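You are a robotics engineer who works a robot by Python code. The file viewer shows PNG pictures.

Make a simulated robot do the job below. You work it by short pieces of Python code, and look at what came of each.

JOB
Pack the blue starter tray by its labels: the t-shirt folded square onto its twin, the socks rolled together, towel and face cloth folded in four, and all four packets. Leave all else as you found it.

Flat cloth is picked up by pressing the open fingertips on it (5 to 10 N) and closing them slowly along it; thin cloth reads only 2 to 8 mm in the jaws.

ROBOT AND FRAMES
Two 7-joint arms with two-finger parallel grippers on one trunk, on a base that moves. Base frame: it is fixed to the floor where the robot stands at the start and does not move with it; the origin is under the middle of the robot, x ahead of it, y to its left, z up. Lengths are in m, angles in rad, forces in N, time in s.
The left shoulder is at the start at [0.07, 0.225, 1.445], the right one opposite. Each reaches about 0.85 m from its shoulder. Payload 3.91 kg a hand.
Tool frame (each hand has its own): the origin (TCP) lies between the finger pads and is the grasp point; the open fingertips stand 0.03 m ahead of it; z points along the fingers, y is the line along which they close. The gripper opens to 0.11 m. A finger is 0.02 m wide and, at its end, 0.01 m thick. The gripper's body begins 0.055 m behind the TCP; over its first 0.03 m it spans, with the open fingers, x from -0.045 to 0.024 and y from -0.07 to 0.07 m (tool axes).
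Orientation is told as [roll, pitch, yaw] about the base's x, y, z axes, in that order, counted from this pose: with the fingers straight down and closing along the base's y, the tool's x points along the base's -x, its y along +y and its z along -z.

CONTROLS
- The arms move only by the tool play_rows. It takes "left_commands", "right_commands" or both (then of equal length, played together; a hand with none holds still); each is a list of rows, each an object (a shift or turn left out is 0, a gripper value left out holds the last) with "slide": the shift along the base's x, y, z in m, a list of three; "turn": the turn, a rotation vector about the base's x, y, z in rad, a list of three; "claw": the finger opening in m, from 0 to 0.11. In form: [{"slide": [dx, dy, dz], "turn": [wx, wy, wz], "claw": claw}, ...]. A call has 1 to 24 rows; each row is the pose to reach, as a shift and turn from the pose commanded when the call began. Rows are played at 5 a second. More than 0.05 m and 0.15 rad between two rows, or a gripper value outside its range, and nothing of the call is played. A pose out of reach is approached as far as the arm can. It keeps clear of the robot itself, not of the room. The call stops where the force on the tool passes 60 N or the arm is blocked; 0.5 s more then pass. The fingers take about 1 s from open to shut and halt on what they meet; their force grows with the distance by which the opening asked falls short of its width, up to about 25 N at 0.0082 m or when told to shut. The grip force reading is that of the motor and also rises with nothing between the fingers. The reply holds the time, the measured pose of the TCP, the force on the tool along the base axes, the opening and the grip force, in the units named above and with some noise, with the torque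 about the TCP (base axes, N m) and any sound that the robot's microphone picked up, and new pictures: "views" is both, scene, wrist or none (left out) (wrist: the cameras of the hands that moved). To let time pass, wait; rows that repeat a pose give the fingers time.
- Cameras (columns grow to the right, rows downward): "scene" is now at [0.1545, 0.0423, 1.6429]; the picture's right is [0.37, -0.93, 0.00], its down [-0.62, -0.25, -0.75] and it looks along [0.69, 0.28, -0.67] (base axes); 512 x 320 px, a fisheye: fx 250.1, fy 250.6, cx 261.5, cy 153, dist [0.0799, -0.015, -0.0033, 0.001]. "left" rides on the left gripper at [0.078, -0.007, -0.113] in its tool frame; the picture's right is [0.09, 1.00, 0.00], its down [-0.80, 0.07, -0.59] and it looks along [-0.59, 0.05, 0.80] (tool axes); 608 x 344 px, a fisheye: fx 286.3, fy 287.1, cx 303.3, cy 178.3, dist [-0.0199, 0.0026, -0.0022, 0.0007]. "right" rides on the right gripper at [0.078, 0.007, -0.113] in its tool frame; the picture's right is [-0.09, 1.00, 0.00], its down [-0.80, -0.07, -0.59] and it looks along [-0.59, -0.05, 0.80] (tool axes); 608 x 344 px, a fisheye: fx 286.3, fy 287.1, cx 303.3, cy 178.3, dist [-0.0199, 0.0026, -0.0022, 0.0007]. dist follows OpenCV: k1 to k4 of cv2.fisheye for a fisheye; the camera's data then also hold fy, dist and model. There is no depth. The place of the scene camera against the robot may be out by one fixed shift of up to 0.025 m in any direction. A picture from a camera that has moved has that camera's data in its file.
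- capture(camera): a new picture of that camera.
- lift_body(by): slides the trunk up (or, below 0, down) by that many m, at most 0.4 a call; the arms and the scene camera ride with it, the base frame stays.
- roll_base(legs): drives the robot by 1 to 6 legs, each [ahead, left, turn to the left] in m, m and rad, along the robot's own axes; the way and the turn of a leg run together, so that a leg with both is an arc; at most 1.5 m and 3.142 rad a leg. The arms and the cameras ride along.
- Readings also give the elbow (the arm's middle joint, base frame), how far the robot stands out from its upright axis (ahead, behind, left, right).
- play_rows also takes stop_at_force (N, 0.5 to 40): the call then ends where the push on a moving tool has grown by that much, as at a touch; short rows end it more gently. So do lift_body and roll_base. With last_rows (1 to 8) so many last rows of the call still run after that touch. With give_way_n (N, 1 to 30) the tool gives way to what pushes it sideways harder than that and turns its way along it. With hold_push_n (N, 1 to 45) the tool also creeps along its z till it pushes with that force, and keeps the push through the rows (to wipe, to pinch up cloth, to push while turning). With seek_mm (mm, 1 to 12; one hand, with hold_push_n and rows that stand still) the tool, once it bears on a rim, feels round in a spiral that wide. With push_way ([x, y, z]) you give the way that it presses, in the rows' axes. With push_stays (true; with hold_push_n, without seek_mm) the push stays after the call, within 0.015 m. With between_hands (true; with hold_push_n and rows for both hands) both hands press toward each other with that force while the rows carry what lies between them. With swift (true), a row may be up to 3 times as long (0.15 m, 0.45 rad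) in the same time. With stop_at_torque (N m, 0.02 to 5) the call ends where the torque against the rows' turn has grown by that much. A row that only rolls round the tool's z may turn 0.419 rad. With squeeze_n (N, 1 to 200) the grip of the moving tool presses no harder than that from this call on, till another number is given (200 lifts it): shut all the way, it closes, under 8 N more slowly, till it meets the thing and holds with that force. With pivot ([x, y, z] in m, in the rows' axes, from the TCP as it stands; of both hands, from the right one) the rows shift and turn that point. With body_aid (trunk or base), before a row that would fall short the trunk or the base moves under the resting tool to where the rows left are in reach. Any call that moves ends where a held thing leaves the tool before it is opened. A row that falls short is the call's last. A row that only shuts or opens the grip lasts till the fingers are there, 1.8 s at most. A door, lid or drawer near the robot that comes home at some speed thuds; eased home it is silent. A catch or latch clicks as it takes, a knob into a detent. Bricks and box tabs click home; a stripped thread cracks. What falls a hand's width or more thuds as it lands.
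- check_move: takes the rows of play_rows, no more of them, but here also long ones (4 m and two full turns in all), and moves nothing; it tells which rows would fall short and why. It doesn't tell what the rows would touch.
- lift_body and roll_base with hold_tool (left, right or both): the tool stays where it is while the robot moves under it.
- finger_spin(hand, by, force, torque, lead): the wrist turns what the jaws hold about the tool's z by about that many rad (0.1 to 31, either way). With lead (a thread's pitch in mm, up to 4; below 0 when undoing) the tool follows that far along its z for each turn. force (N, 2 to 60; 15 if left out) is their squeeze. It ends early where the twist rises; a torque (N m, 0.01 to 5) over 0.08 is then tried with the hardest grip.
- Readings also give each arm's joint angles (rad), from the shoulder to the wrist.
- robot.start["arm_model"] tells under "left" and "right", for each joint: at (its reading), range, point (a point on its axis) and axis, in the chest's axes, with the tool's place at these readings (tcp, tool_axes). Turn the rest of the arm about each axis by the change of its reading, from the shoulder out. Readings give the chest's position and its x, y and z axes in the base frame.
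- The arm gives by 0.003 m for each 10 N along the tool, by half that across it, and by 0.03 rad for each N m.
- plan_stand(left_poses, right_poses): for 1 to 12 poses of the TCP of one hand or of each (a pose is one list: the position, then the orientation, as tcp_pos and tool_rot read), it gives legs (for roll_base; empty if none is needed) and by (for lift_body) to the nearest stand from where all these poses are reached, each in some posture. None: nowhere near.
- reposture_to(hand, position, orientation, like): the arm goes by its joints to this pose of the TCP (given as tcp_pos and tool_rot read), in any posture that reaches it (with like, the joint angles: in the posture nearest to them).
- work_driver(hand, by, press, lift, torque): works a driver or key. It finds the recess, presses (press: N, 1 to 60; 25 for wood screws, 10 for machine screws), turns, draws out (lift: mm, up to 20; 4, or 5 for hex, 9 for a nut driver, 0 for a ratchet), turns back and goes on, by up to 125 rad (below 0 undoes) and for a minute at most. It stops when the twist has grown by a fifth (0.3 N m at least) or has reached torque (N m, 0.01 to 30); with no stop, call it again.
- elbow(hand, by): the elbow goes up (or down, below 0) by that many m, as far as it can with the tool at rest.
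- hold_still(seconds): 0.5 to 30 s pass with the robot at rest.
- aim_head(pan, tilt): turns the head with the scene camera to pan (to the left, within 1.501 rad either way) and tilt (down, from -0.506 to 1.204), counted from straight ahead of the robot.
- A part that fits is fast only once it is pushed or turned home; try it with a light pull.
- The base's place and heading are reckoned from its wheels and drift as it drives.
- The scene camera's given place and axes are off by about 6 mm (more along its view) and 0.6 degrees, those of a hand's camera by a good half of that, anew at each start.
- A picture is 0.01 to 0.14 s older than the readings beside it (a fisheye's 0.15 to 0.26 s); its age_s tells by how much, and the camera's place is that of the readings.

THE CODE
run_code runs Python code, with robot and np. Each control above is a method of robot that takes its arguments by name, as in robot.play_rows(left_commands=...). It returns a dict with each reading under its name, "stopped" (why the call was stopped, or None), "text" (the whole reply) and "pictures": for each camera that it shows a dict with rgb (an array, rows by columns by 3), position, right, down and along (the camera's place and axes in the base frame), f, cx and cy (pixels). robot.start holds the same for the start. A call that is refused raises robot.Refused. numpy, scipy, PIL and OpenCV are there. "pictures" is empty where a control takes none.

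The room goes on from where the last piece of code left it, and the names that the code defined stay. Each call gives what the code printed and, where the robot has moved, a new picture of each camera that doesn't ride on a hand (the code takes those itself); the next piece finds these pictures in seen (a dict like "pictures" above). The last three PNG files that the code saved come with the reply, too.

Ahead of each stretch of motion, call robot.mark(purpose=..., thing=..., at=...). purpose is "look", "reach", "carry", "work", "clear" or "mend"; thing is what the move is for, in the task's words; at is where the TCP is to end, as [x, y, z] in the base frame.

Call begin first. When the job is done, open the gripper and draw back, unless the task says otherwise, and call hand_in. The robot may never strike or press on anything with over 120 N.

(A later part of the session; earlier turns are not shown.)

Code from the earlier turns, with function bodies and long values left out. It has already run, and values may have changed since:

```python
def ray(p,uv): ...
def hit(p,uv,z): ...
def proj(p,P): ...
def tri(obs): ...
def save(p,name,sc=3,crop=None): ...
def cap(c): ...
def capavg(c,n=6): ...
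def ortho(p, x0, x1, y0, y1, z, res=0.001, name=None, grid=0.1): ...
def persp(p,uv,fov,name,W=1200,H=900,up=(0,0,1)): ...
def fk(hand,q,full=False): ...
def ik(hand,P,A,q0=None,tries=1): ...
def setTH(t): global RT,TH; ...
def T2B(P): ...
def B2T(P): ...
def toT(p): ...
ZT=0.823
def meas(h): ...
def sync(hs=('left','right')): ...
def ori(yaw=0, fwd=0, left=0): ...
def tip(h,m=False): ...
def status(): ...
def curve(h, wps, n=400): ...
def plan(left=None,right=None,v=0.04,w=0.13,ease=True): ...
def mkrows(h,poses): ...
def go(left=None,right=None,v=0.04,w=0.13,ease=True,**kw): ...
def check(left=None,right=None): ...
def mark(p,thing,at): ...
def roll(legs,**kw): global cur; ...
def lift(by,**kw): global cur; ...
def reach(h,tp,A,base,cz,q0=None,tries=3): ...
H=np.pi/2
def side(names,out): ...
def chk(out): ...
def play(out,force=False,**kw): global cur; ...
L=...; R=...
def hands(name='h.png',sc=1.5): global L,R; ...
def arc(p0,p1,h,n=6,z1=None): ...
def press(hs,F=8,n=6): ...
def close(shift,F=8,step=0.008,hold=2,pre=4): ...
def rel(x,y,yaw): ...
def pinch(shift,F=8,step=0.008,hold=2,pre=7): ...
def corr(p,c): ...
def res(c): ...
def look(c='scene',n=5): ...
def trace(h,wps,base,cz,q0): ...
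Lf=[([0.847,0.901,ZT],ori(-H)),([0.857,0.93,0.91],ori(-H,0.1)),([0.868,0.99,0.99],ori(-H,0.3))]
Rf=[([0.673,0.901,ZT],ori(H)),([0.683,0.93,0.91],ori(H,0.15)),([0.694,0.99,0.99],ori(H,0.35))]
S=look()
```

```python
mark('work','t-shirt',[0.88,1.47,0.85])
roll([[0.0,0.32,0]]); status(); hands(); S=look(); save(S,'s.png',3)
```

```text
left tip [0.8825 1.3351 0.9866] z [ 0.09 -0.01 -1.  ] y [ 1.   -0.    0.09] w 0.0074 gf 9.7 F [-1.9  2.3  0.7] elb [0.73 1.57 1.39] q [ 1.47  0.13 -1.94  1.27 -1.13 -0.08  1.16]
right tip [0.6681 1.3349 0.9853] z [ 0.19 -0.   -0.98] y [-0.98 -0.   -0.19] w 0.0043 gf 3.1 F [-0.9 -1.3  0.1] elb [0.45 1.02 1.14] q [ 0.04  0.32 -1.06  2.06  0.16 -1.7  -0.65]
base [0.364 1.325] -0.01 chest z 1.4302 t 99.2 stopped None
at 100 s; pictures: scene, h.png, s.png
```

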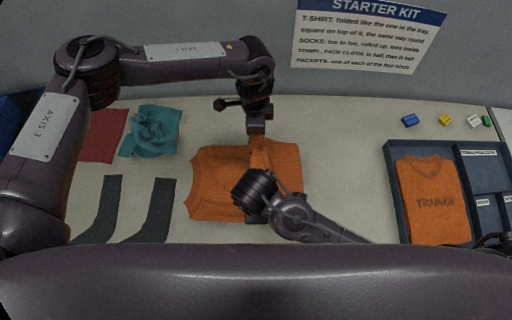

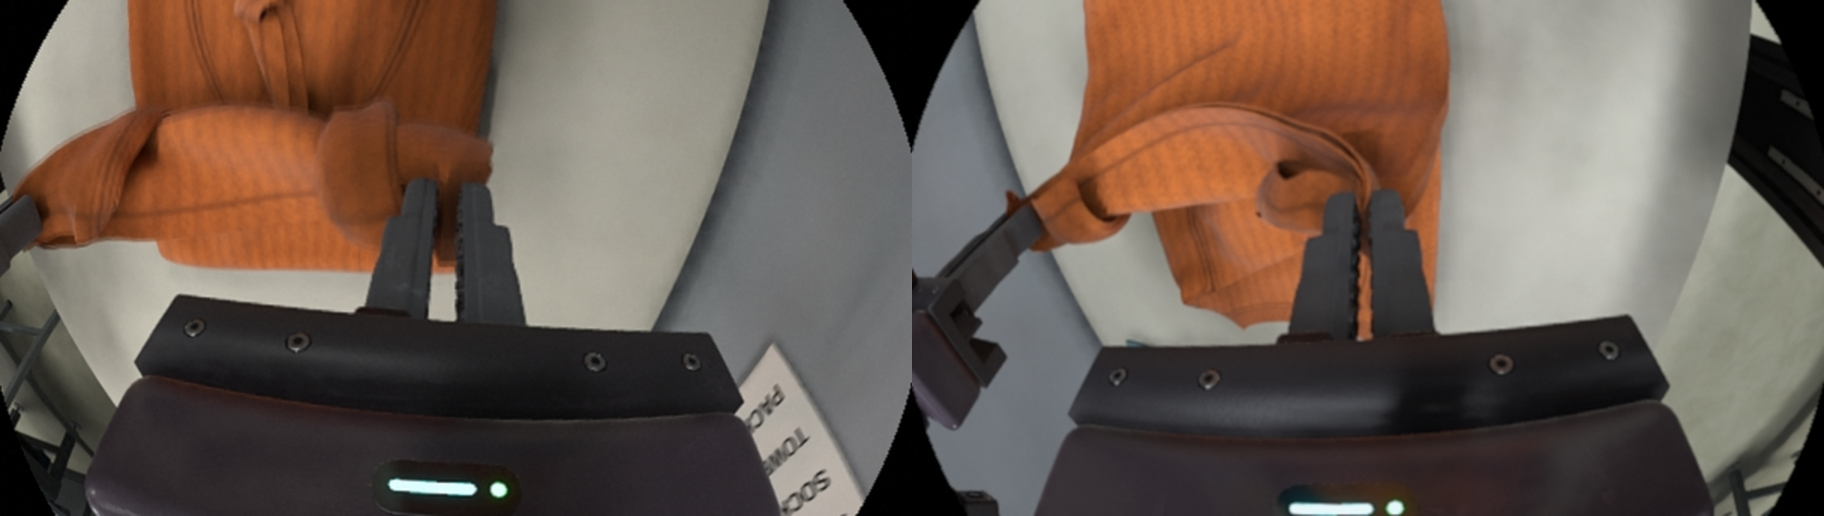

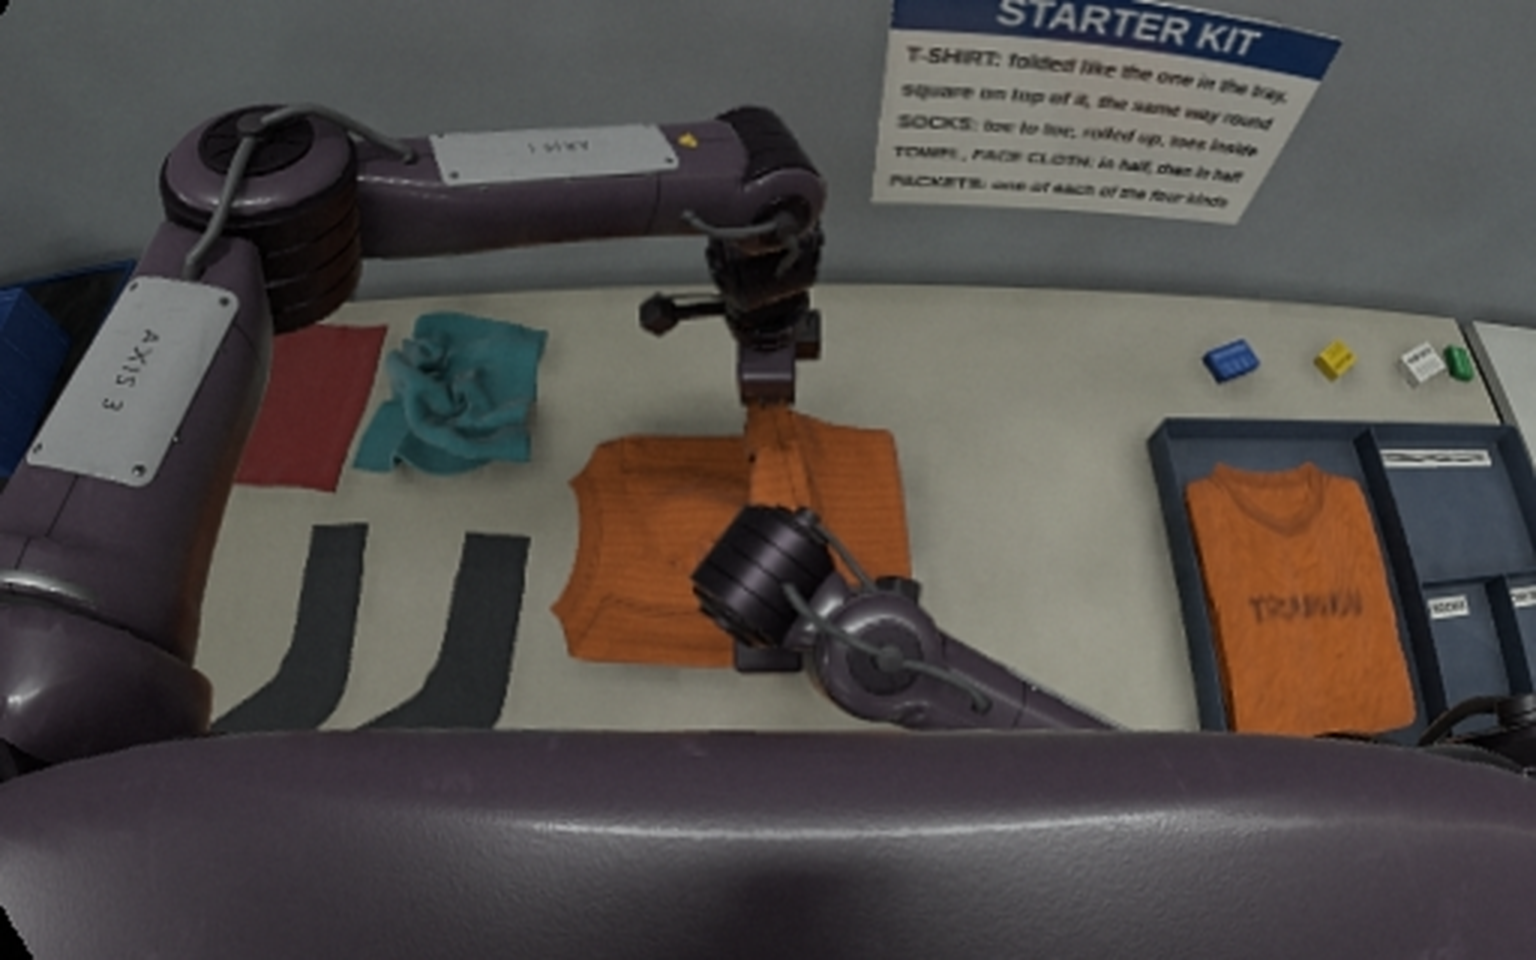

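```python
ortho(S,0.55,1.18,1.0,1.8,ZT+0.008,0.0007,'o0.png',0.05)
for dy in (0.0,0.06,0.11):
  sh=np.array([0,-dy,0])
  L2=[(np.array([0.888,1.41,0.93])+sh,ori(-H,0.05,-0.2)),(np.array([0.888,1.49,0.855])+sh,ori(-H,0,-0.4))]
  for tl in (-0.2,0):
    R2=[(np.array([0.666,1.41,0.93])+sh,ori(H,0.2,tl/2)),(np.array([0.666,1.49,0.855])+sh,ori(H,0.2,tl))]
    print(dy,tl,chk(plan(left=L2,right=R2))[:150])
```

```text
0.0 -0.2 right hand would fall short: row 6, 7 (row 6: the arm would meet the robot's body; short by 0.028 m and 0.017 rad; no clear posture reaches the last p
0.0 0 right hand would fall short: row 7 (row 7: the arm would meet the robot's body; short by 0.008 m and 0.0 rad; the last pose is in reach with the trunk
0.06 -0.2 every row is in reach
0.06 0 every row is in reach
0.11 -0.2 every row is in reach
0.11 0 every row is in reach
at 100 s; pictures: scene, o0.png
```

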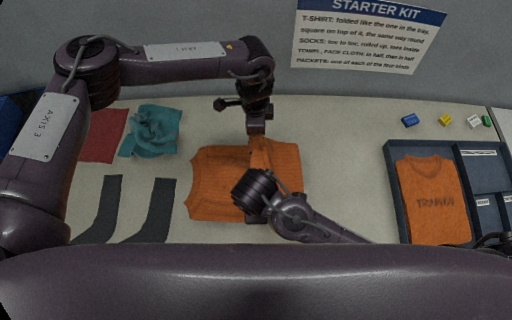

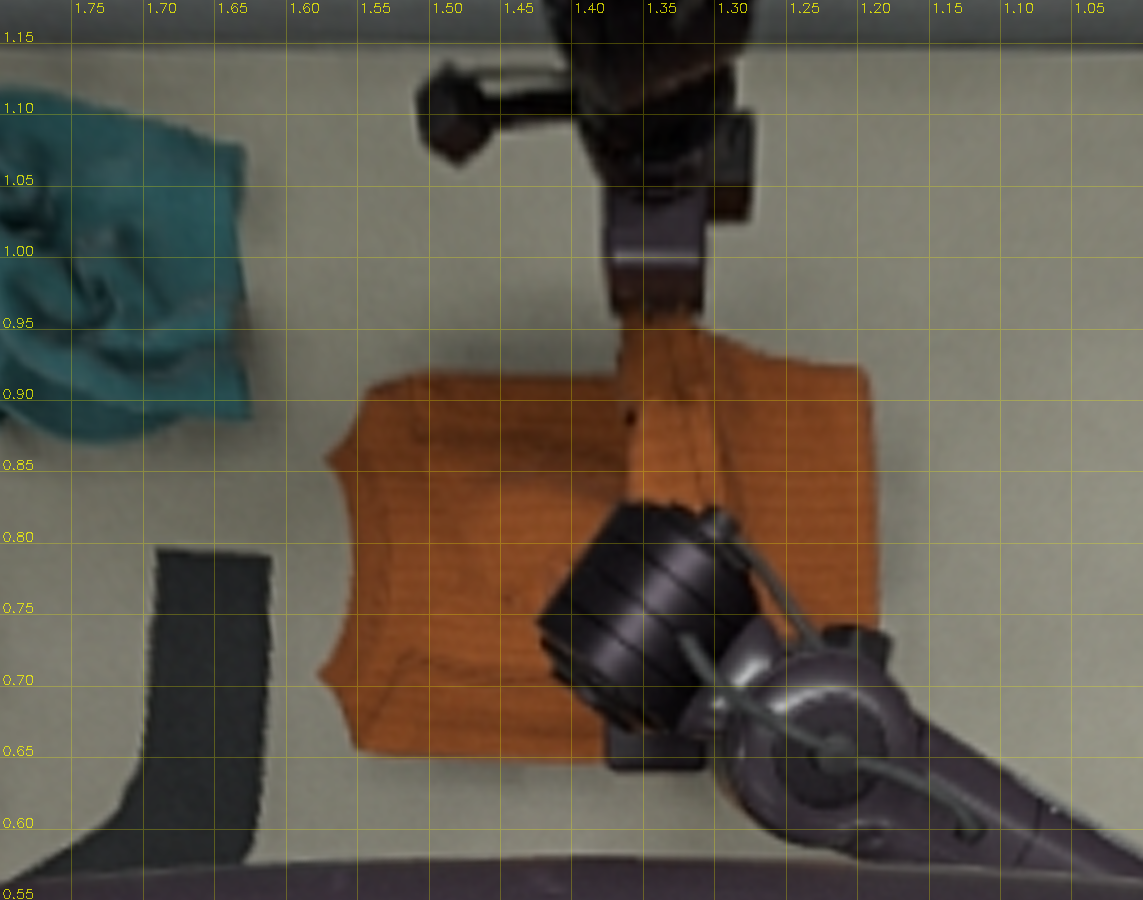

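```python
go(left=[([0.888,1.365,0.935],ori(-H,0.05,-0.2))],right=[([0.666,1.365,0.935],ori(H,0.2,-0.08))],v=0.03)
roll([[0,0.07,0]])
go(left=[([0.889,1.462,0.885],ori(-H,0,-0.35)),([0.889,1.48,0.852],ori(-H,0,-0.45))],right=[([0.666,1.462,0.885],ori(H,0.15,-0.15)),([0.666,1.48,0.852],ori(H,0.1,-0.22))],v=0.03)
status(); hands(); S=look(); ortho(S,0.55,1.18,1.0,1.8,ZT+0.012,0.0007,'o0.png',0.05);
```

```text
left tip [0.8885 1.4782 0.8524] z [-0.   -0.43 -0.9 ] y [ 1.  0. -0.] w 0.0074 gf 9.4 F [-1.6 -0.4  1.1] elb [0.69 1.72 1.3 ] q [ 1.13  0.41 -1.94  1.   -0.62  0.28  0.69]
right tip [0.6656 1.4771 0.8522] z [ 0.1  -0.21 -0.97] y [-0.99 -0.01 -0.1 ] w 0.0043 gf 3.1 F [-0.7 -0.7  0.4] elb [0.5  1.2  1.14] q [ 0.2  -0.04 -1.23  1.31  0.13 -1.58 -0.49]
base [0.363 1.395] -0.013 chest z 1.4302 t 106.1 stopped None
EXTRA ["left joints allow a turn about the tool's z of: [4.189, -4.014]", "right joints allow a turn about the tool's z of: [1.222, -2.094]"]
at 106 s; pictures: scene, h.png, o0.png
```

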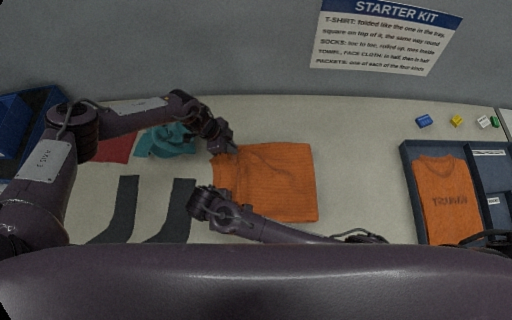

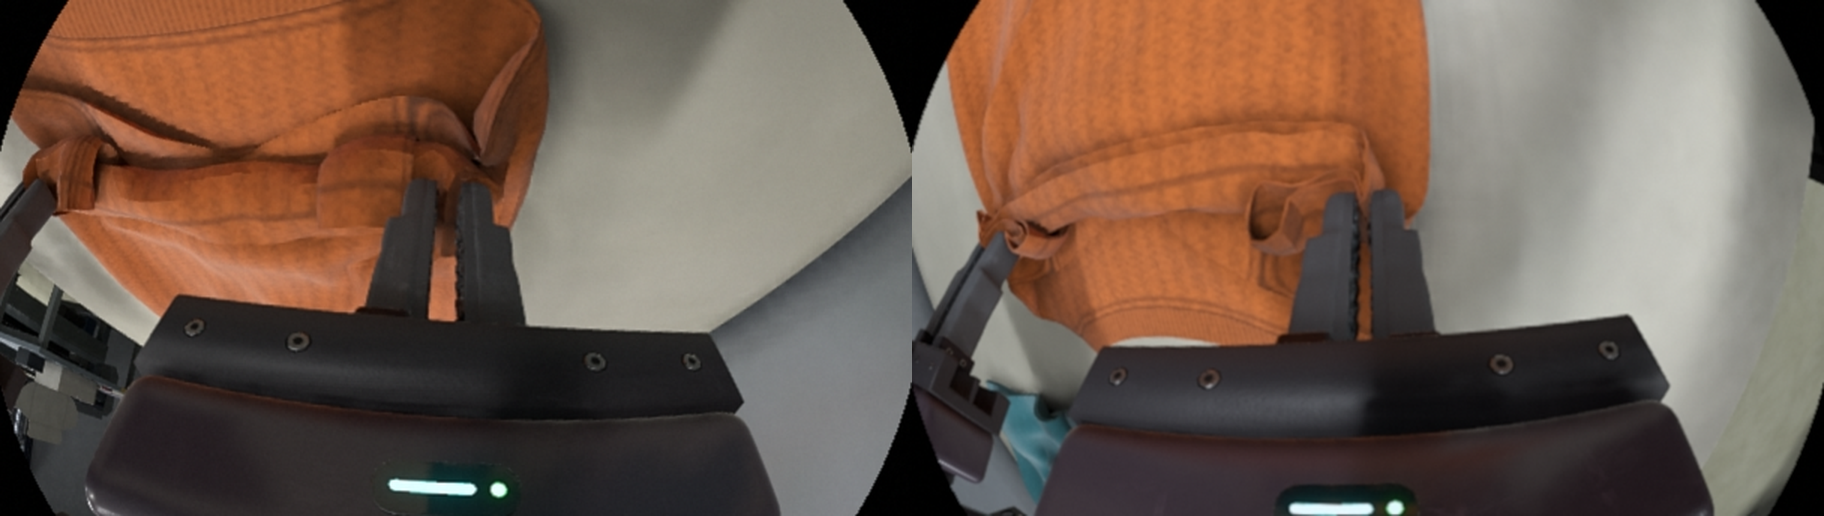

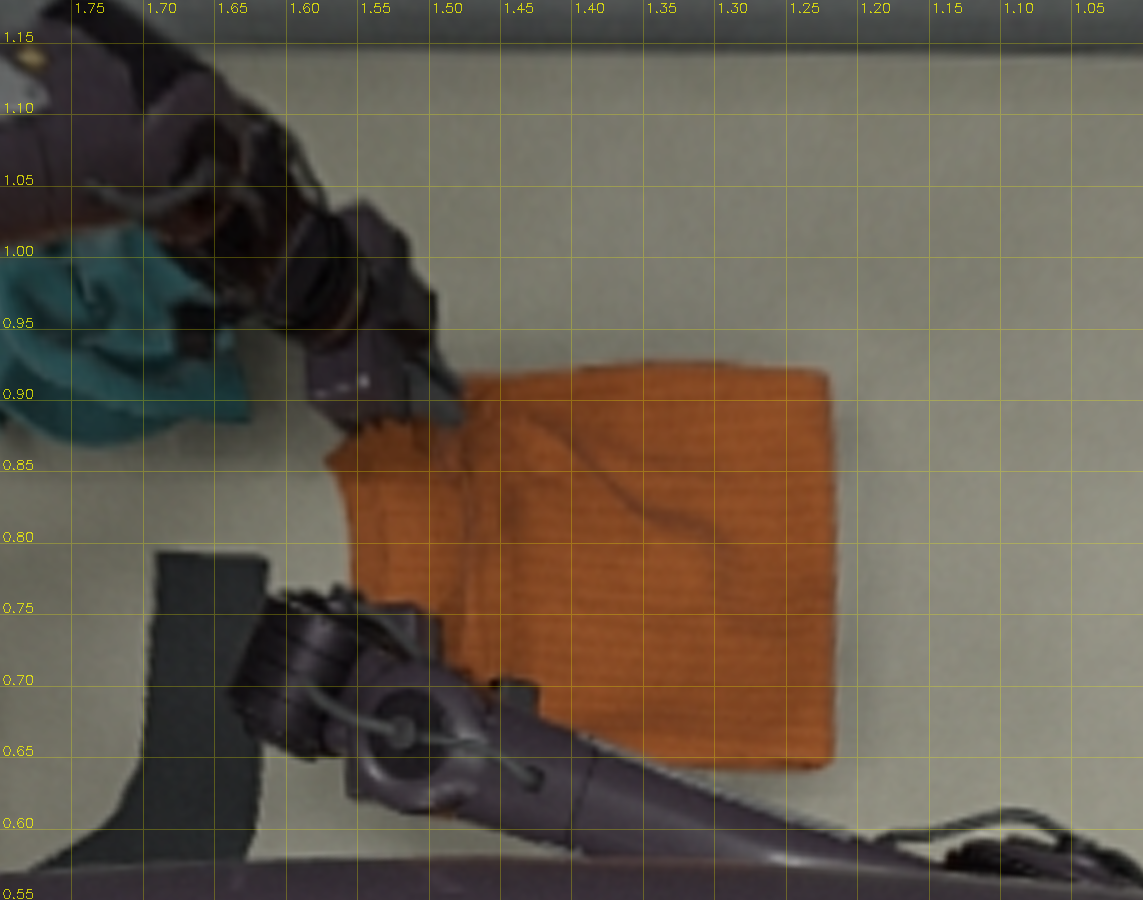

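```python
go(left=[([0.895,1.485,0.858],),([0.895,1.503,0.85],ori(-H,0,-0.6))],right=[([0.659,1.485,0.858],),([0.659,1.503,0.85],ori(H,0.1,-0.22))],v=0.015)
status(); hands(); S=look(); ortho(S,0.55,1.18,1.0,1.8,ZT+0.012,0.0007,'o0.png',0.05);
```

```text
left tip [0.8951 1.5013 0.8503] z [-0.   -0.56 -0.83] y [ 1. -0.  0.] w 0.007 gf 9.5 F [-1.7  1.3 -0.4] elb [0.68 1.73 1.29] q [ 1.07  0.46 -1.91  0.9  -0.53  0.48  0.6 ]
right tip [0.6594 1.4995 0.8507] z [ 0.1  -0.21 -0.97] y [-0.99 -0.01 -0.1 ] w 0.0043 gf 3.0 F [ 0.8 -0.9  0.2] elb [0.5  1.22 1.14] q [ 0.22 -0.11 -1.26  1.23  0.13 -1.57 -0.47]
base [0.363 1.395] -0.013 chest z 1.4302 t 107.3 stopped None
EXTRA ["left joints allow a turn about the tool's z of: [4.189, -4.363]", "right joints allow a turn about the tool's z of: [0.0, -0.873]"]
at 109 s; pictures: scene, h.png, o0.png
```

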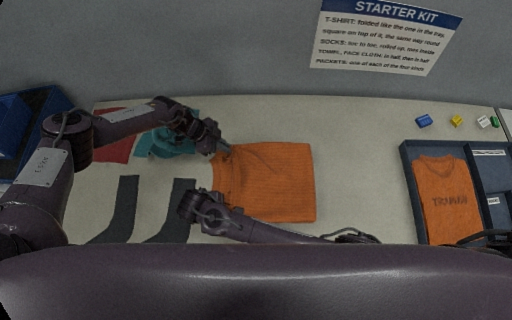

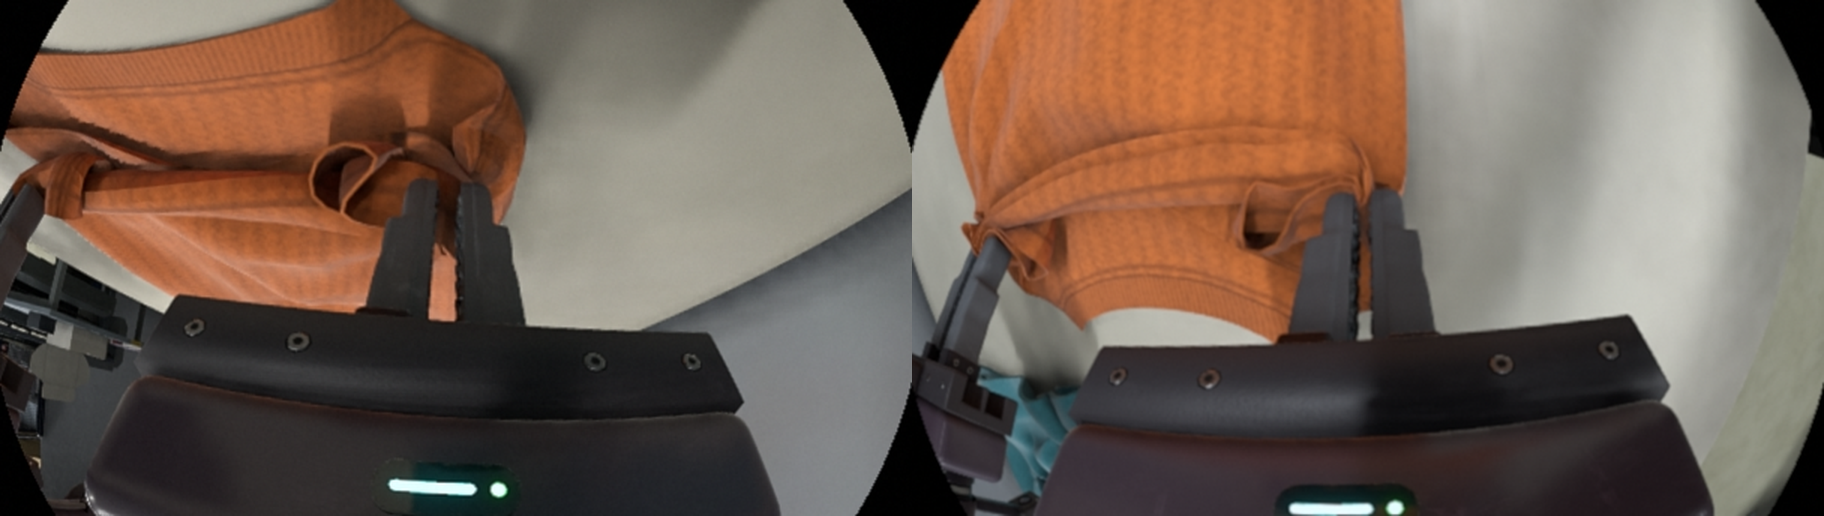

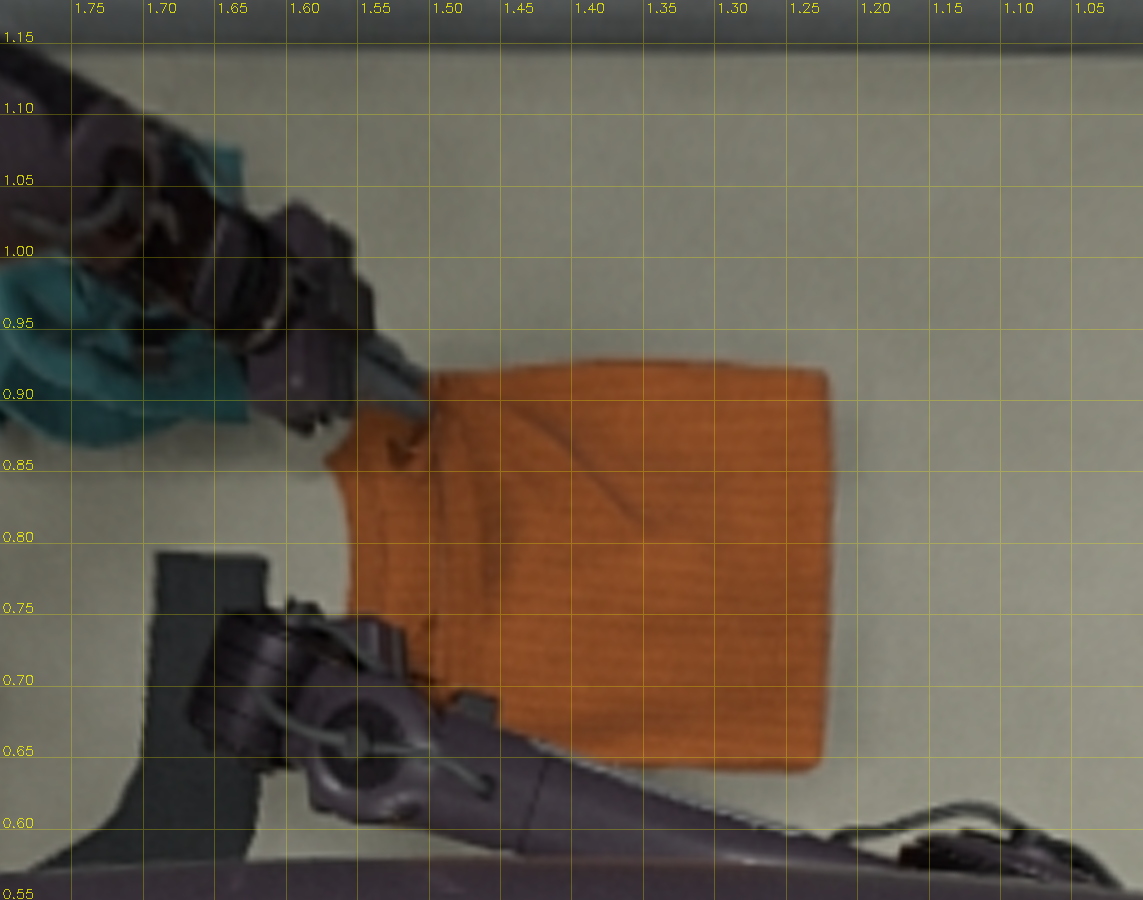

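```python
mark('clear','t-shirt',[0.89,1.50,0.93])
go(left=[([0.895,1.504,0.85],None,0.025),([0.895,1.53,0.856],ori(-H,0,-0.5),0.025),([0.89,1.50,0.93],ori(-H,0,-0.1),0.03)],
   right=[([0.659,1.503,0.85],None,0.025),([0.661,1.515,0.862],ori(H,0.12,-0.05),0.025),([0.665,1.46,0.93],ori(H,0.2,0),0.03)],v=0.025)
status(); hands(); S=look(); ortho(S,0.55,1.18,1.0,1.8,ZT+0.012,0.0007,'o0.png',0.05);
```

```text
left tip [0.8896 1.4978 0.9306] z [-0.  -0.1 -1. ] y [ 1.  0. -0.] w 0.03 gf 0.1 F [-2.2  0.5  1.1] elb [0.72 1.71 1.37] q [ 1.38  0.37 -1.99  1.23 -0.97  0.05  0.91]
right tip [0.6651 1.4562 0.9307] z [ 0.2   0.   -0.98] y [-0.98  0.   -0.2 ] w 0.03 gf 0.1 F [-0.1 -0.2 -0.1] elb [0.47 1.13 1.14] q [ 0.12  0.2  -1.19  1.8   0.12 -1.58 -0.5 ]
base [0.363 1.395] -0.013 chest z 1.4293 t 111.9 stopped None
EXTRA ["left joints allow a turn about the tool's z of: [4.189, -2.443]", "right joints allow a turn about the tool's z of: [4.538, -3.665]"]
at 112 s; pictures: scene, h.png, o0.png
```

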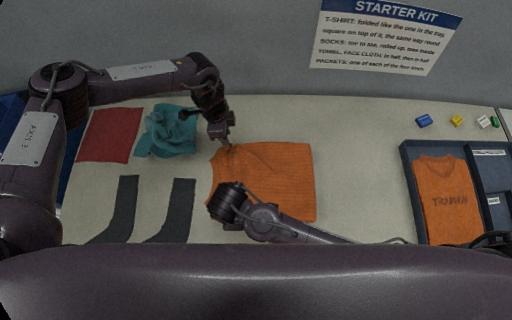

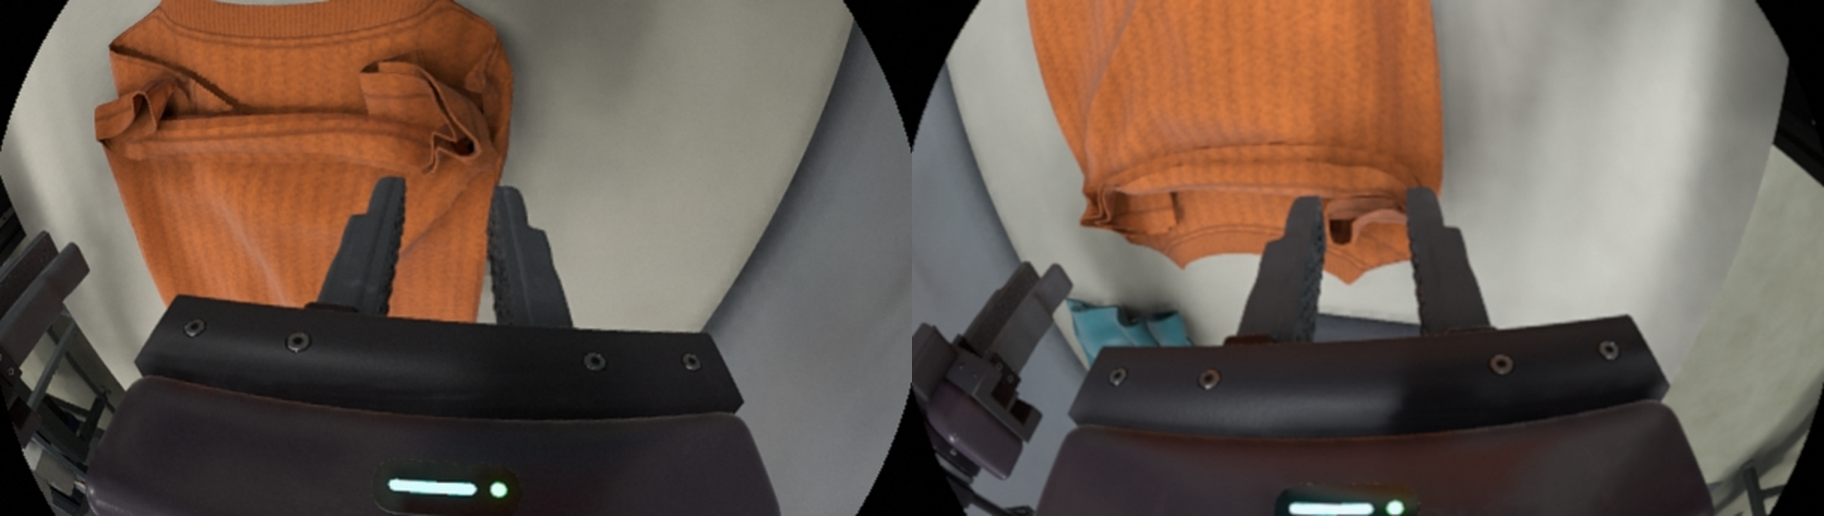

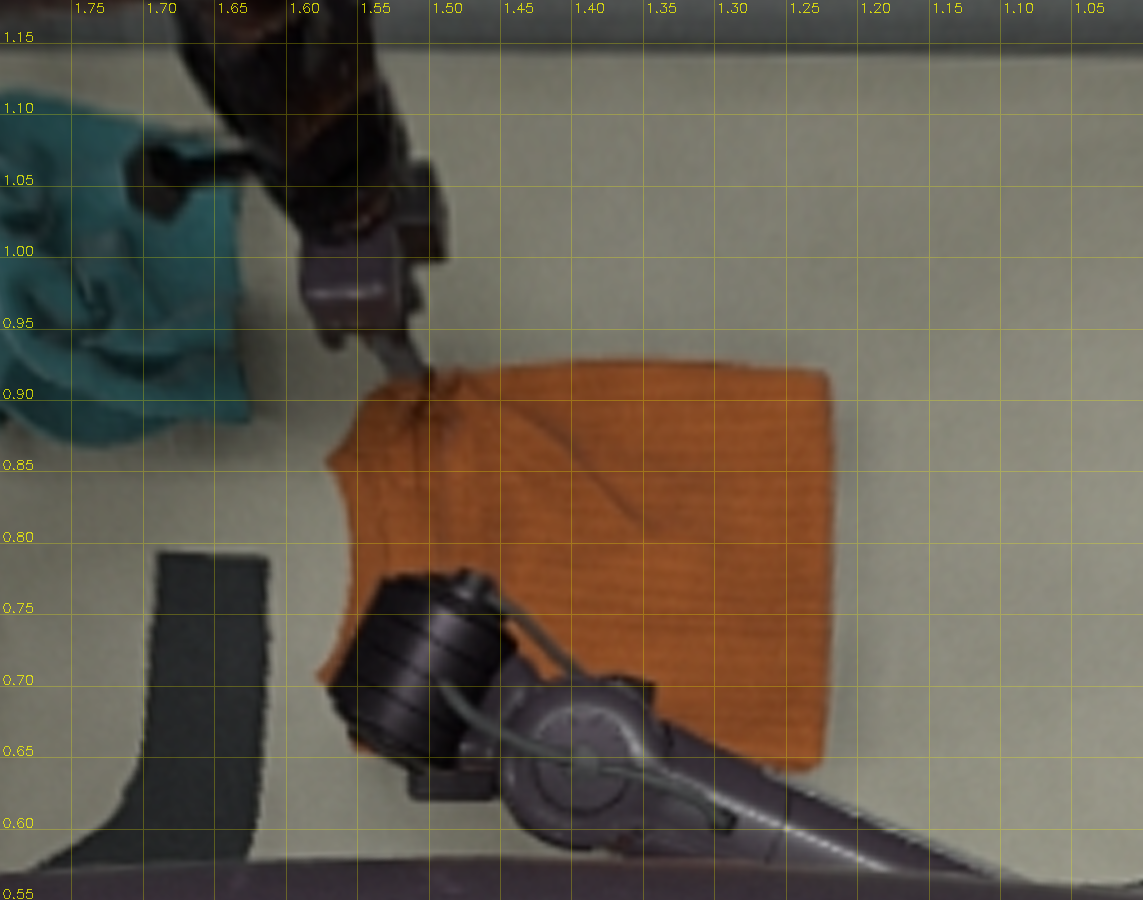

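```python
mark('reach','t-shirt',[0.893,1.24,0.83])
roll([[0,-0.17,0.013]]); status()
Lw=[([0.89,1.28,0.91],ori(-2.4,0,0.05),0.05),([0.893,1.24,0.875],ori(-np.pi+0.001,0,0.15),0.05)]
Rw=[([0.67,1.26,0.91],ori(0.8,0.2,0.05),0.05),([0.675,1.243,0.875],ori(0,0,0.15),0.05)]
o=plan(left=Lw,right=Rw); t=chk(o); print(t)
Ld=[([0.893,1.24,0.825],ori(-np.pi+0.001,0,0.15)),([0.893,1.258,0.826],ori(-np.pi+0.001,0,0.4))]
Rd=[([0.675,1.243,0.825],ori(0,0,0.15)),([0.675,1.26,0.826],ori(0,0,0.4))]
print(chk(plan(left=Lw+Ld,right=Rw+Rd)))
```

```text
left tip [0.8874 1.33   0.9303] z [-0.  -0.1 -1. ] y [ 1.    0.02 -0.  ] w 0.03 gf 0.0 F [-3.4  2.8  0.2] elb [0.71 1.54 1.37] q [ 1.38  0.37 -1.99  1.23 -0.97  0.05  0.91]
right tip [0.6631 1.2864 0.9306] z [ 0.2   0.01 -0.98] y [-0.98 -0.01 -0.2 ] w 0.03 gf 0.1 F [1.  0.6 0.8] elb [0.47 0.95 1.14] q [ 0.12  0.2  -1.19  1.8   0.12 -1.58 -0.5 ]
base [0.359 1.224] 0.003 chest z 1.4293 t 114.0 stopped None
every row is in reach
left hand would fall short: row 16, 17, 18 (row 16: the arm would meet the robot's body; short by 0.015 m and 0.07 rad; the last pose is in reach with the trunk moved by -0.1 m; with body_aid the robot looks for a place from which the rows are in reach)
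at 114 s; pictures: scene
```

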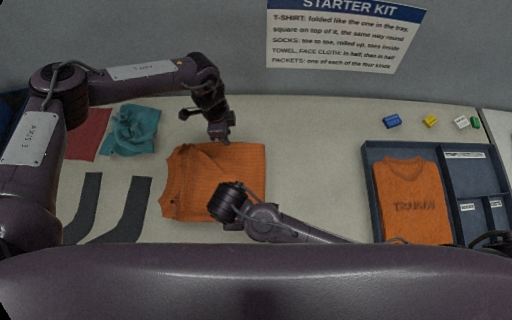

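```python
YL=-np.pi+0.001
Lw=[([0.89,1.28,0.945],ori(-2.4,0,0.05),0.04),([0.893,1.24,0.96],ori(YL,0,0.15),0.05)]
Rw=[([0.67,1.26,0.945],ori(0.8,0.2,0.05),0.04),([0.675,1.243,0.96],ori(0,0,0.15),0.05)]
go(left=Lw,right=Rw); lift(-0.10); status(); hands()
a=ortho(L,0.78,1.0,1.15,1.35,ZT+0.008,0.0004,'oa.png',0.02); b=ortho(R,0.58,0.80,1.15,1.35,ZT+0.008,0.0004,'ob.png',0.02)
side(['oa.png','ob.png'],'o1.png')
print(chk(plan(left=Ld,right=Rd)))
```

```text
left tip [0.8933 1.2401 0.8608] z [ 0.    0.15 -0.99] y [ 0.   -0.99 -0.15] w 0.0503 gf 0.1 F [-2.9  1.8  1.5] elb [0.72 1.39 1.29] q [ 1.48 -0.14 -2.2   0.92 -1.15  0.22 -0.43]
right tip [0.6742 1.2431 0.8607] z [-0.    0.15 -0.99] y [-0.    0.99  0.15] w 0.0499 gf 0.1 F [-0.9  0.2 -0.6] elb [0.42 0.98 1.03] q [-0.09  0.09 -0.87  1.91  0.75 -1.7   0.13]
base [0.359 1.224] 0.003 chest z 1.329 t 119.3 stopped None
left hand would fall short: row 3 (row 3: the arm would meet the robot's body; short by 0.003 m and 0.07 rad; another posture of the arm reaches the last pose; with body_aid the robot looks for a place from which the rows are in reach)
right hand would fall short: row 3 (row 3: the arm would meet the robot's body; short by 0.003 m and 0.07 rad; another posture of the arm reaches the last pose; with body_aid the robot looks for a place from which the rows are in reach)
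at 119 s; pictures: scene, h.png, o1.png
```

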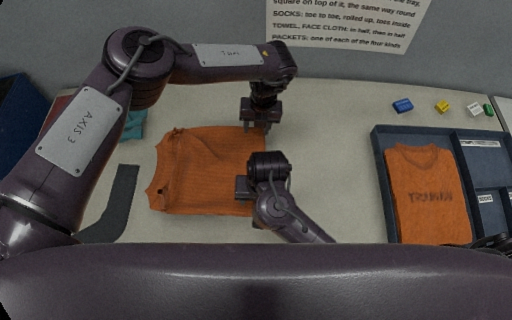

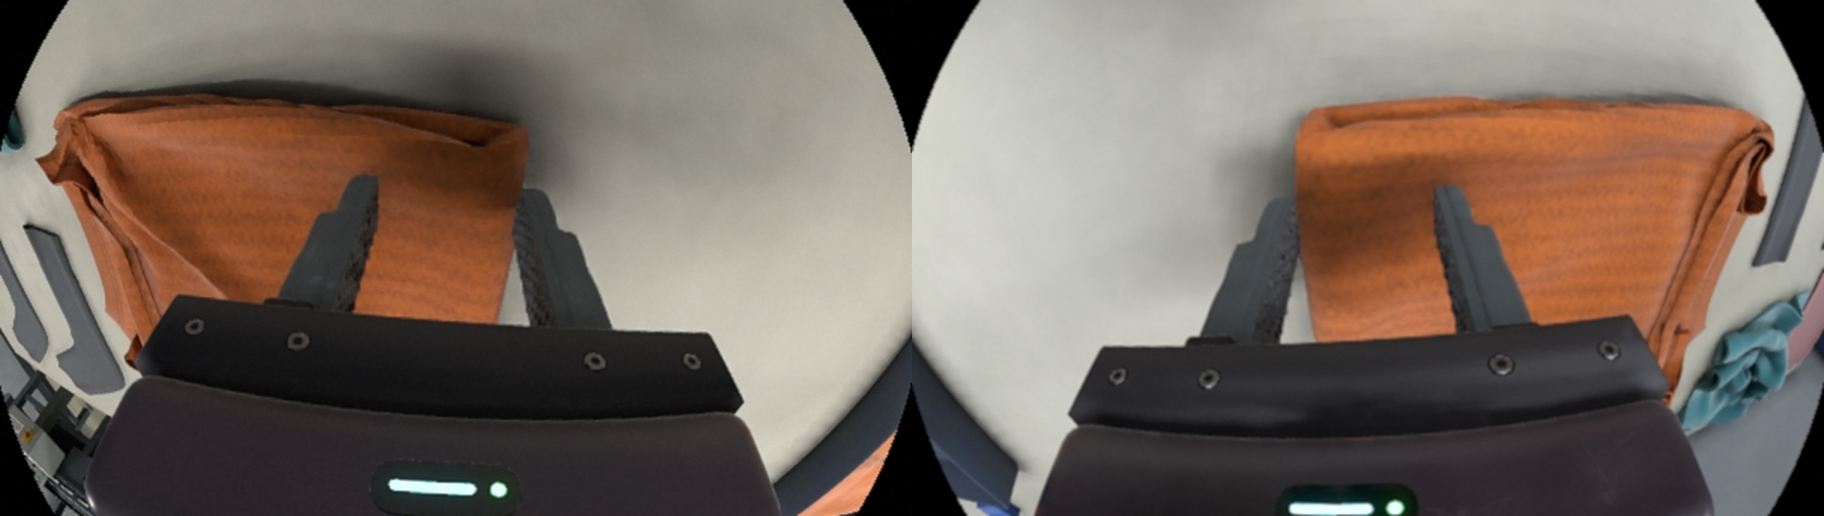

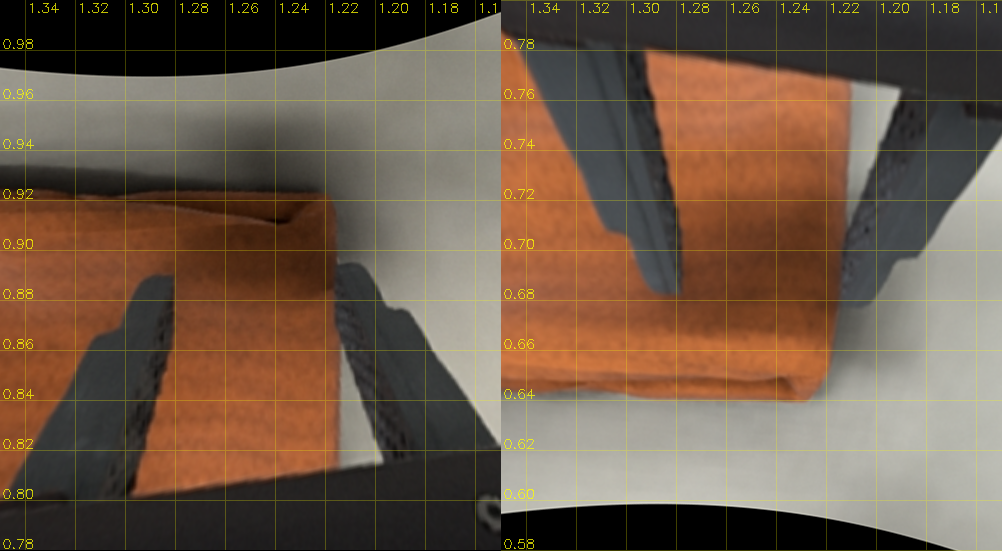

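```python
def sweep_rows(h,yaw,I,w0,w1,t0,t1,n,pre,hold=3):
    rows=[]
    for i in range(pre+n+1+hold):
        k=min(max(i-pre+1,0),n)/n; w=w0+(w1-w0)*k; t=t0+(t1-t0)*k
        A=ori(yaw,0,t); yv=np.array([0,np.cos(t),np.sin(t)])
        tp=np.array(I)-w/2*yv
        rows.append((tp-0.03*A[:,2],A,float(w) if i<pre+n else 0.0))
    return rows
zI=0.836
IL=[0.89,1.258,zI]; IR=[0.677,1.26,zI]
oo={'left':sweep_rows('left',YL,IL,0.05,0.014,0.15,0.28,5,7),'right':sweep_rows('right',0,IR,0.05,0.014,0.15,0.28,5,7)}
test={h:[(P-[0,0,0.007],A,c) for P,A,c in oo[h]] for h in oo}
t=chk(test); print(t)
if 'every row' in t:
    go(left=[(oo['left'][0][0]+0.03*oo['left'][0][1][:,2],oo['left'][0][1])],right=[(oo['right'][0][0]+0.03*oo['right'][0][1][:,2],oo['right'][0][1])])
    mark('work','t-shirt',[0.89,1.25,0.826])
    play(oo,force=True,hold_push_n=7,push_way=[0,0,-1]); status(); hands()
```

```text
every row is in reach
left tip [0.8903 1.2513 0.8287] z [-0.    0.28 -0.96] y [-0.   -0.96 -0.28] w 0.0078 gf 19.9 F [-0.7  1.   7.5] elb [0.7  1.34 1.25] q [ 1.33 -0.31 -2.29  0.6  -1.24  0.23 -0.54]
right tip [0.6788 1.2534 0.8288] z [ 0.    0.28 -0.96] y [0.   0.96 0.28] w 0.0086 gf 20.3 F [-0.1 -2.   7.6] elb [0.36 1.05 1.04] q [-0.31 -0.14 -0.6   1.84  0.64 -1.5  -0.1 ]
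base [0.359 1.224] 0.003 chest z 1.3292 t 123.6 stopped None
EXTRA ["left joints allow a turn about the tool's z of: [2.618, -4.014]", "right joints allow a turn about the tool's z of: [0.0, -6.283]"]
at 124 s; pictures: scene, h.png
```

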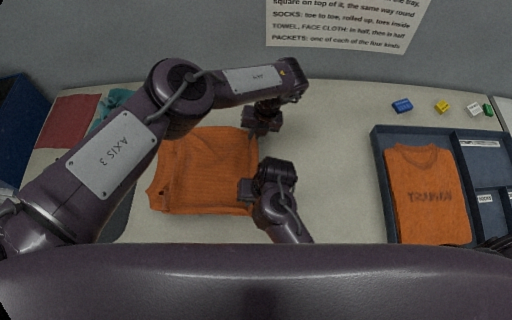

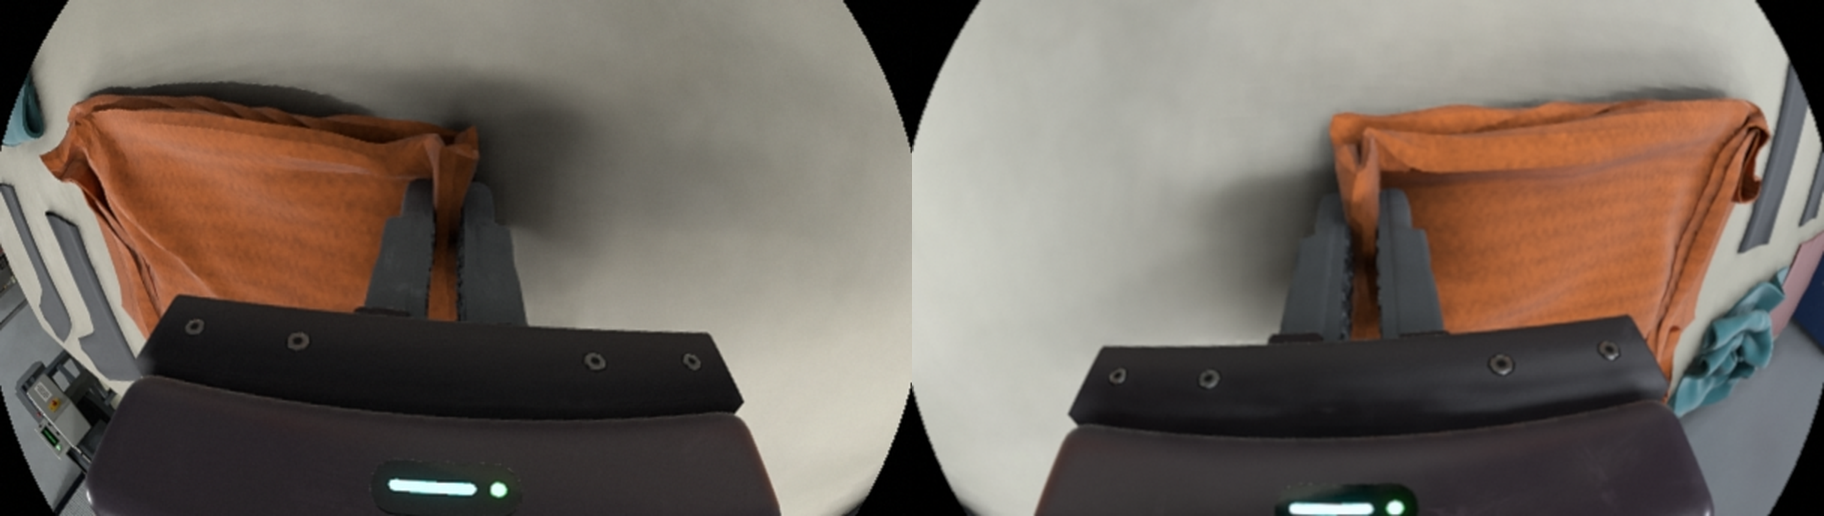

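```python
def twohand(c,ang,half,fwd=0,lf=0,fr=None):
    # centre c, pack turned by ang (0: left hand far; pi/2: left hand left)
    u=np.array([np.cos(ang),np.sin(ang),0]); c=np.array(c,float)
    return (c+half*u,ori(YL+ang,fwd,lf)),(c-half*u,ori(ang,fwd if fr is None else fr,lf))
HF=0.106
dz=np.array([0,0,-0.115])
def mk(seq):
    W=[twohand(*s) for s in seq]; return [w[0] for w in W],[w[1] for w in W]
first=[([0.785,1.30,0.87],0,HF,0.1,0.2)]
cands={
'a':[([0.785,1.33,1.08]+dz,0.1,HF,0.35,0.1),([0.785,1.33,1.20]+dz,0.35,HF,0.55,0),([0.80,1.28,1.24]+dz,0.9,HF,0.6,0),([0.80,1.23,1.25]+dz,H,HF,0.6,0)],
'b':[([0.785,1.30,1.08]+dz,0.1,HF,0.45,0.1),([0.80,1.28,1.20]+dz,0.35,HF,0.7,0),([0.83,1.25,1.24]+dz,0.9,HF,0.7,0),([0.85,1.23,1.25]+dz,H,HF,0.7,0)],
}
for k,s in cands.items():
    a,b=mk(first+s); print(k,chk(plan(left=a,right=b)))
save(L,'la.png',4,(200,50,380,200)); save(R,'ra.png',4,(230,50,410,200)); side(['la.png','ra.png'],'h.png')
```

```text
a right hand would fall short: row 7, 8, 9, 10, 11, 12, 13, 14, 15, 16, 17, 18 (row 7: joint 6 at its end (1 is at the shoulder); short by 0.023 m and 0.052 rad; another posture of the arm reaches the last pose; with body_aid the robot looks for a place from which the rows are in reach)
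b right hand would fall short: row 8, 9, 10, 11, 12, 13, 14, 15, 16, 17, 18, 19 (row 8: joint 6 at its end (1 is at the shoulder); short by 0.01 m and 0.035 rad; the last pose is in reach with the trunk moved by -0.05 m; with body_aid the robot looks for a place from which the rows are in reach)
at 126 s; pictures: scene, h.png
```

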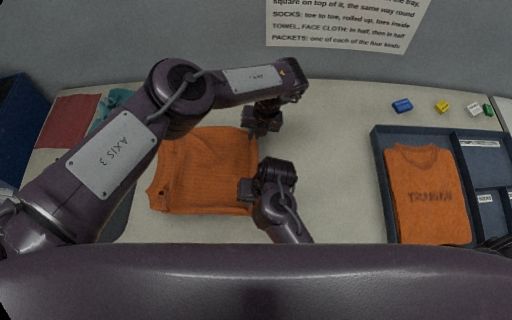

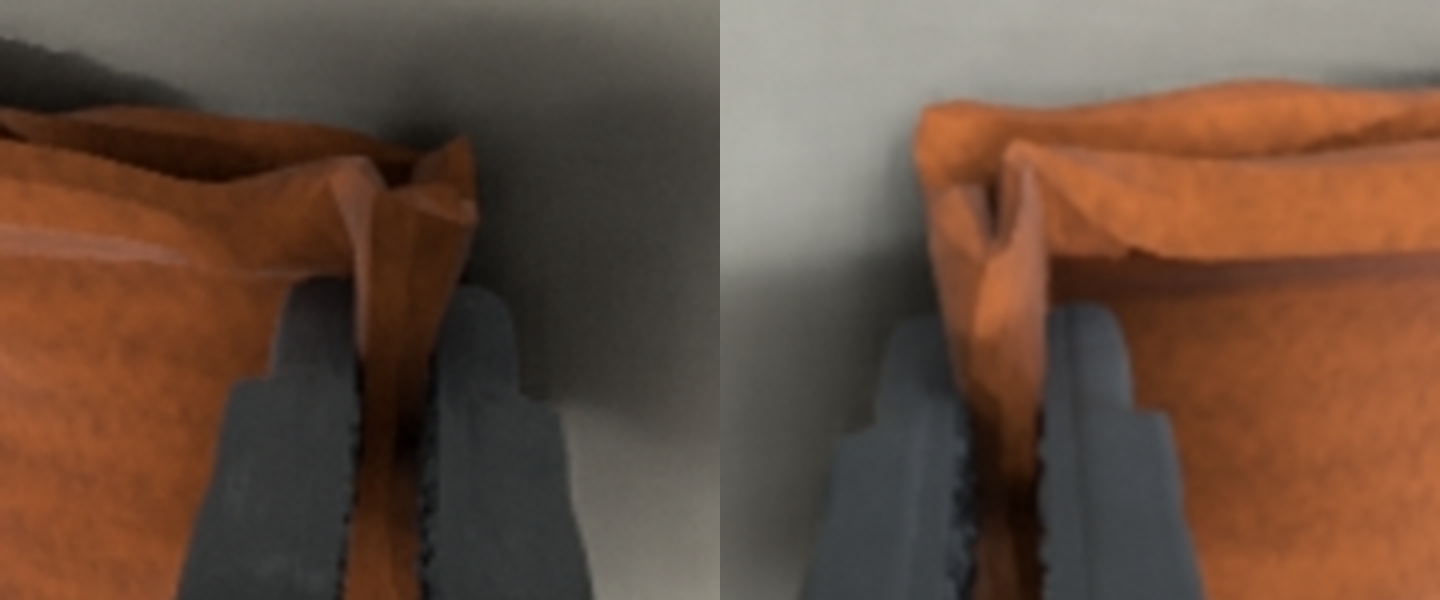

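```python
def th2(c,ang,tl,tr,half=HF):
    u=np.array([np.cos(ang),np.sin(ang),0]); c=np.array(c,float)
    return (c+half*u,ori(YL+ang,*tl)),(c-half*u,ori(ang,*tr))
def mk(seq):
    W=[th2(*s) for s in seq]; return [w[0] for w in W],[w[1] for w in W]
first=[([0.785,1.31,0.89],0,(0.05,0.1),(0.1,0.35))]
cands={
'a':[([0.785,1.36,1.09]+dz,0.05,(0.2,0),(0.3,0.55)),([0.785,1.38,1.19]+dz,0.2,(0.3,-0.1),(0.45,0.65)),([0.83,1.32,1.235]+dz,0.8,(0.4,-0.1),(0.65,0.4)),([0.88,1.24,1.25]+dz,H,(0.6,0),(0.7,0.0))],
'b':[([0.785,1.35,1.09]+dz,0.1,(0.2,0),(0.4,0.6)),([0.80,1.36,1.19]+dz,0.3,(0.3,-0.1),(0.6,0.65)),([0.85,1.31,1.235]+dz,0.9,(0.45,-0.1),(0.8,0.35)),([0.90,1.24,1.25]+dz,H,(0.6,0),(0.75,0.0))],
}
for k,s in cands.items():
    a,b=mk(first+s); print(k,chk(plan(left=a,right=b)))
```

```text
a right hand would fall short: row 8, 9, 10, 11, 12, 13, 14, 15, 16, 17, 18, 19, 20, 21, 22 (row 8: the arm would meet the robot's body; short by 0.018 m and 0.07 rad; the last pose is in reach with the trunk moved by -0.05 m; with body_aid the robot looks for a place from which the rows are in reach)
b right hand would fall short: row 18 (row 18: the arm would meet the robot's body; short by 0.022 m and 0.122 rad; the last pose is in reach with the trunk moved by -0.05 m; with body_aid the robot looks for a place from which the rows are in reach)
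at 126 s; pictures: scene
```

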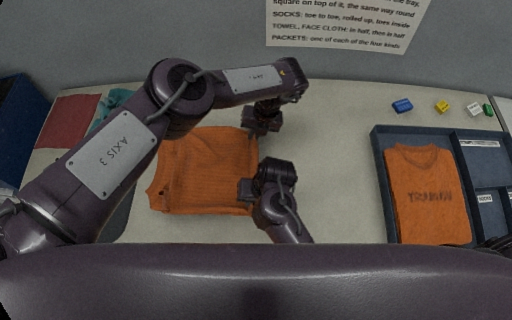

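```python
mark('carry','t-shirt',[0.55,0.81,0.865])
a,b=mk(first); go(left=a,right=b,v=0.025)
lift(0.115); status(); hands(); S=look(); save(S,'s.png',3)
cands={
'b':[([0.785,1.35,1.09],0.1,(0.2,0),(0.4,0.6)),([0.80,1.36,1.19],0.3,(0.3,-0.1),(0.6,0.65)),([0.85,1.31,1.235],0.9,(0.45,-0.1),(0.9,0.4)),([0.90,1.24,1.25],H,(0.6,0),(0.85,0.0))],
'c':[([0.785,1.35,1.09],0.1,(0.2,0),(0.4,0.6)),([0.80,1.36,1.19],0.3,(0.3,-0.1),(0.6,0.65)),([0.85,1.31,1.235],0.9,(0.45,-0.1),(0.9,0.4)),([0.88,1.27,1.245],1.3,(0.55,-0.05),(0.95,0.3)),([0.90,1.24,1.25],H,(0.6,0),(0.8,0.0))],
}
for k,s in cands.items():
    a,b=mk(s); print(k,chk(plan(left=a,right=b,v=0.025,w=0.09)))
```

```text
left tip [0.8901 1.3116 1.0021] z [ 0.04  0.09 -0.99] y [ 0.   -1.   -0.09] w 0.0074 gf 18.8 F [-1.8  1.8  0.1] elb [0.73 1.49 1.43] q [ 1.57  0.2  -2.1   1.3  -1.13  0.05 -0.44]
right tip [0.6775 1.3113 1.0014] z [ 0.09  0.34 -0.94] y [-0.02  0.94  0.34] w 0.0078 gf 18.6 F [-0.1 -0.6  0.8] elb [0.38 1.04 1.15] q [-0.23 -0.08 -0.84  1.93  0.72 -1.5   0.05]
base [0.359 1.224] 0.003 chest z 1.4438 t 129.9 stopped None
b every row is in reach
c every row is in reach
at 131 s; pictures: scene, h.png, s.png
```

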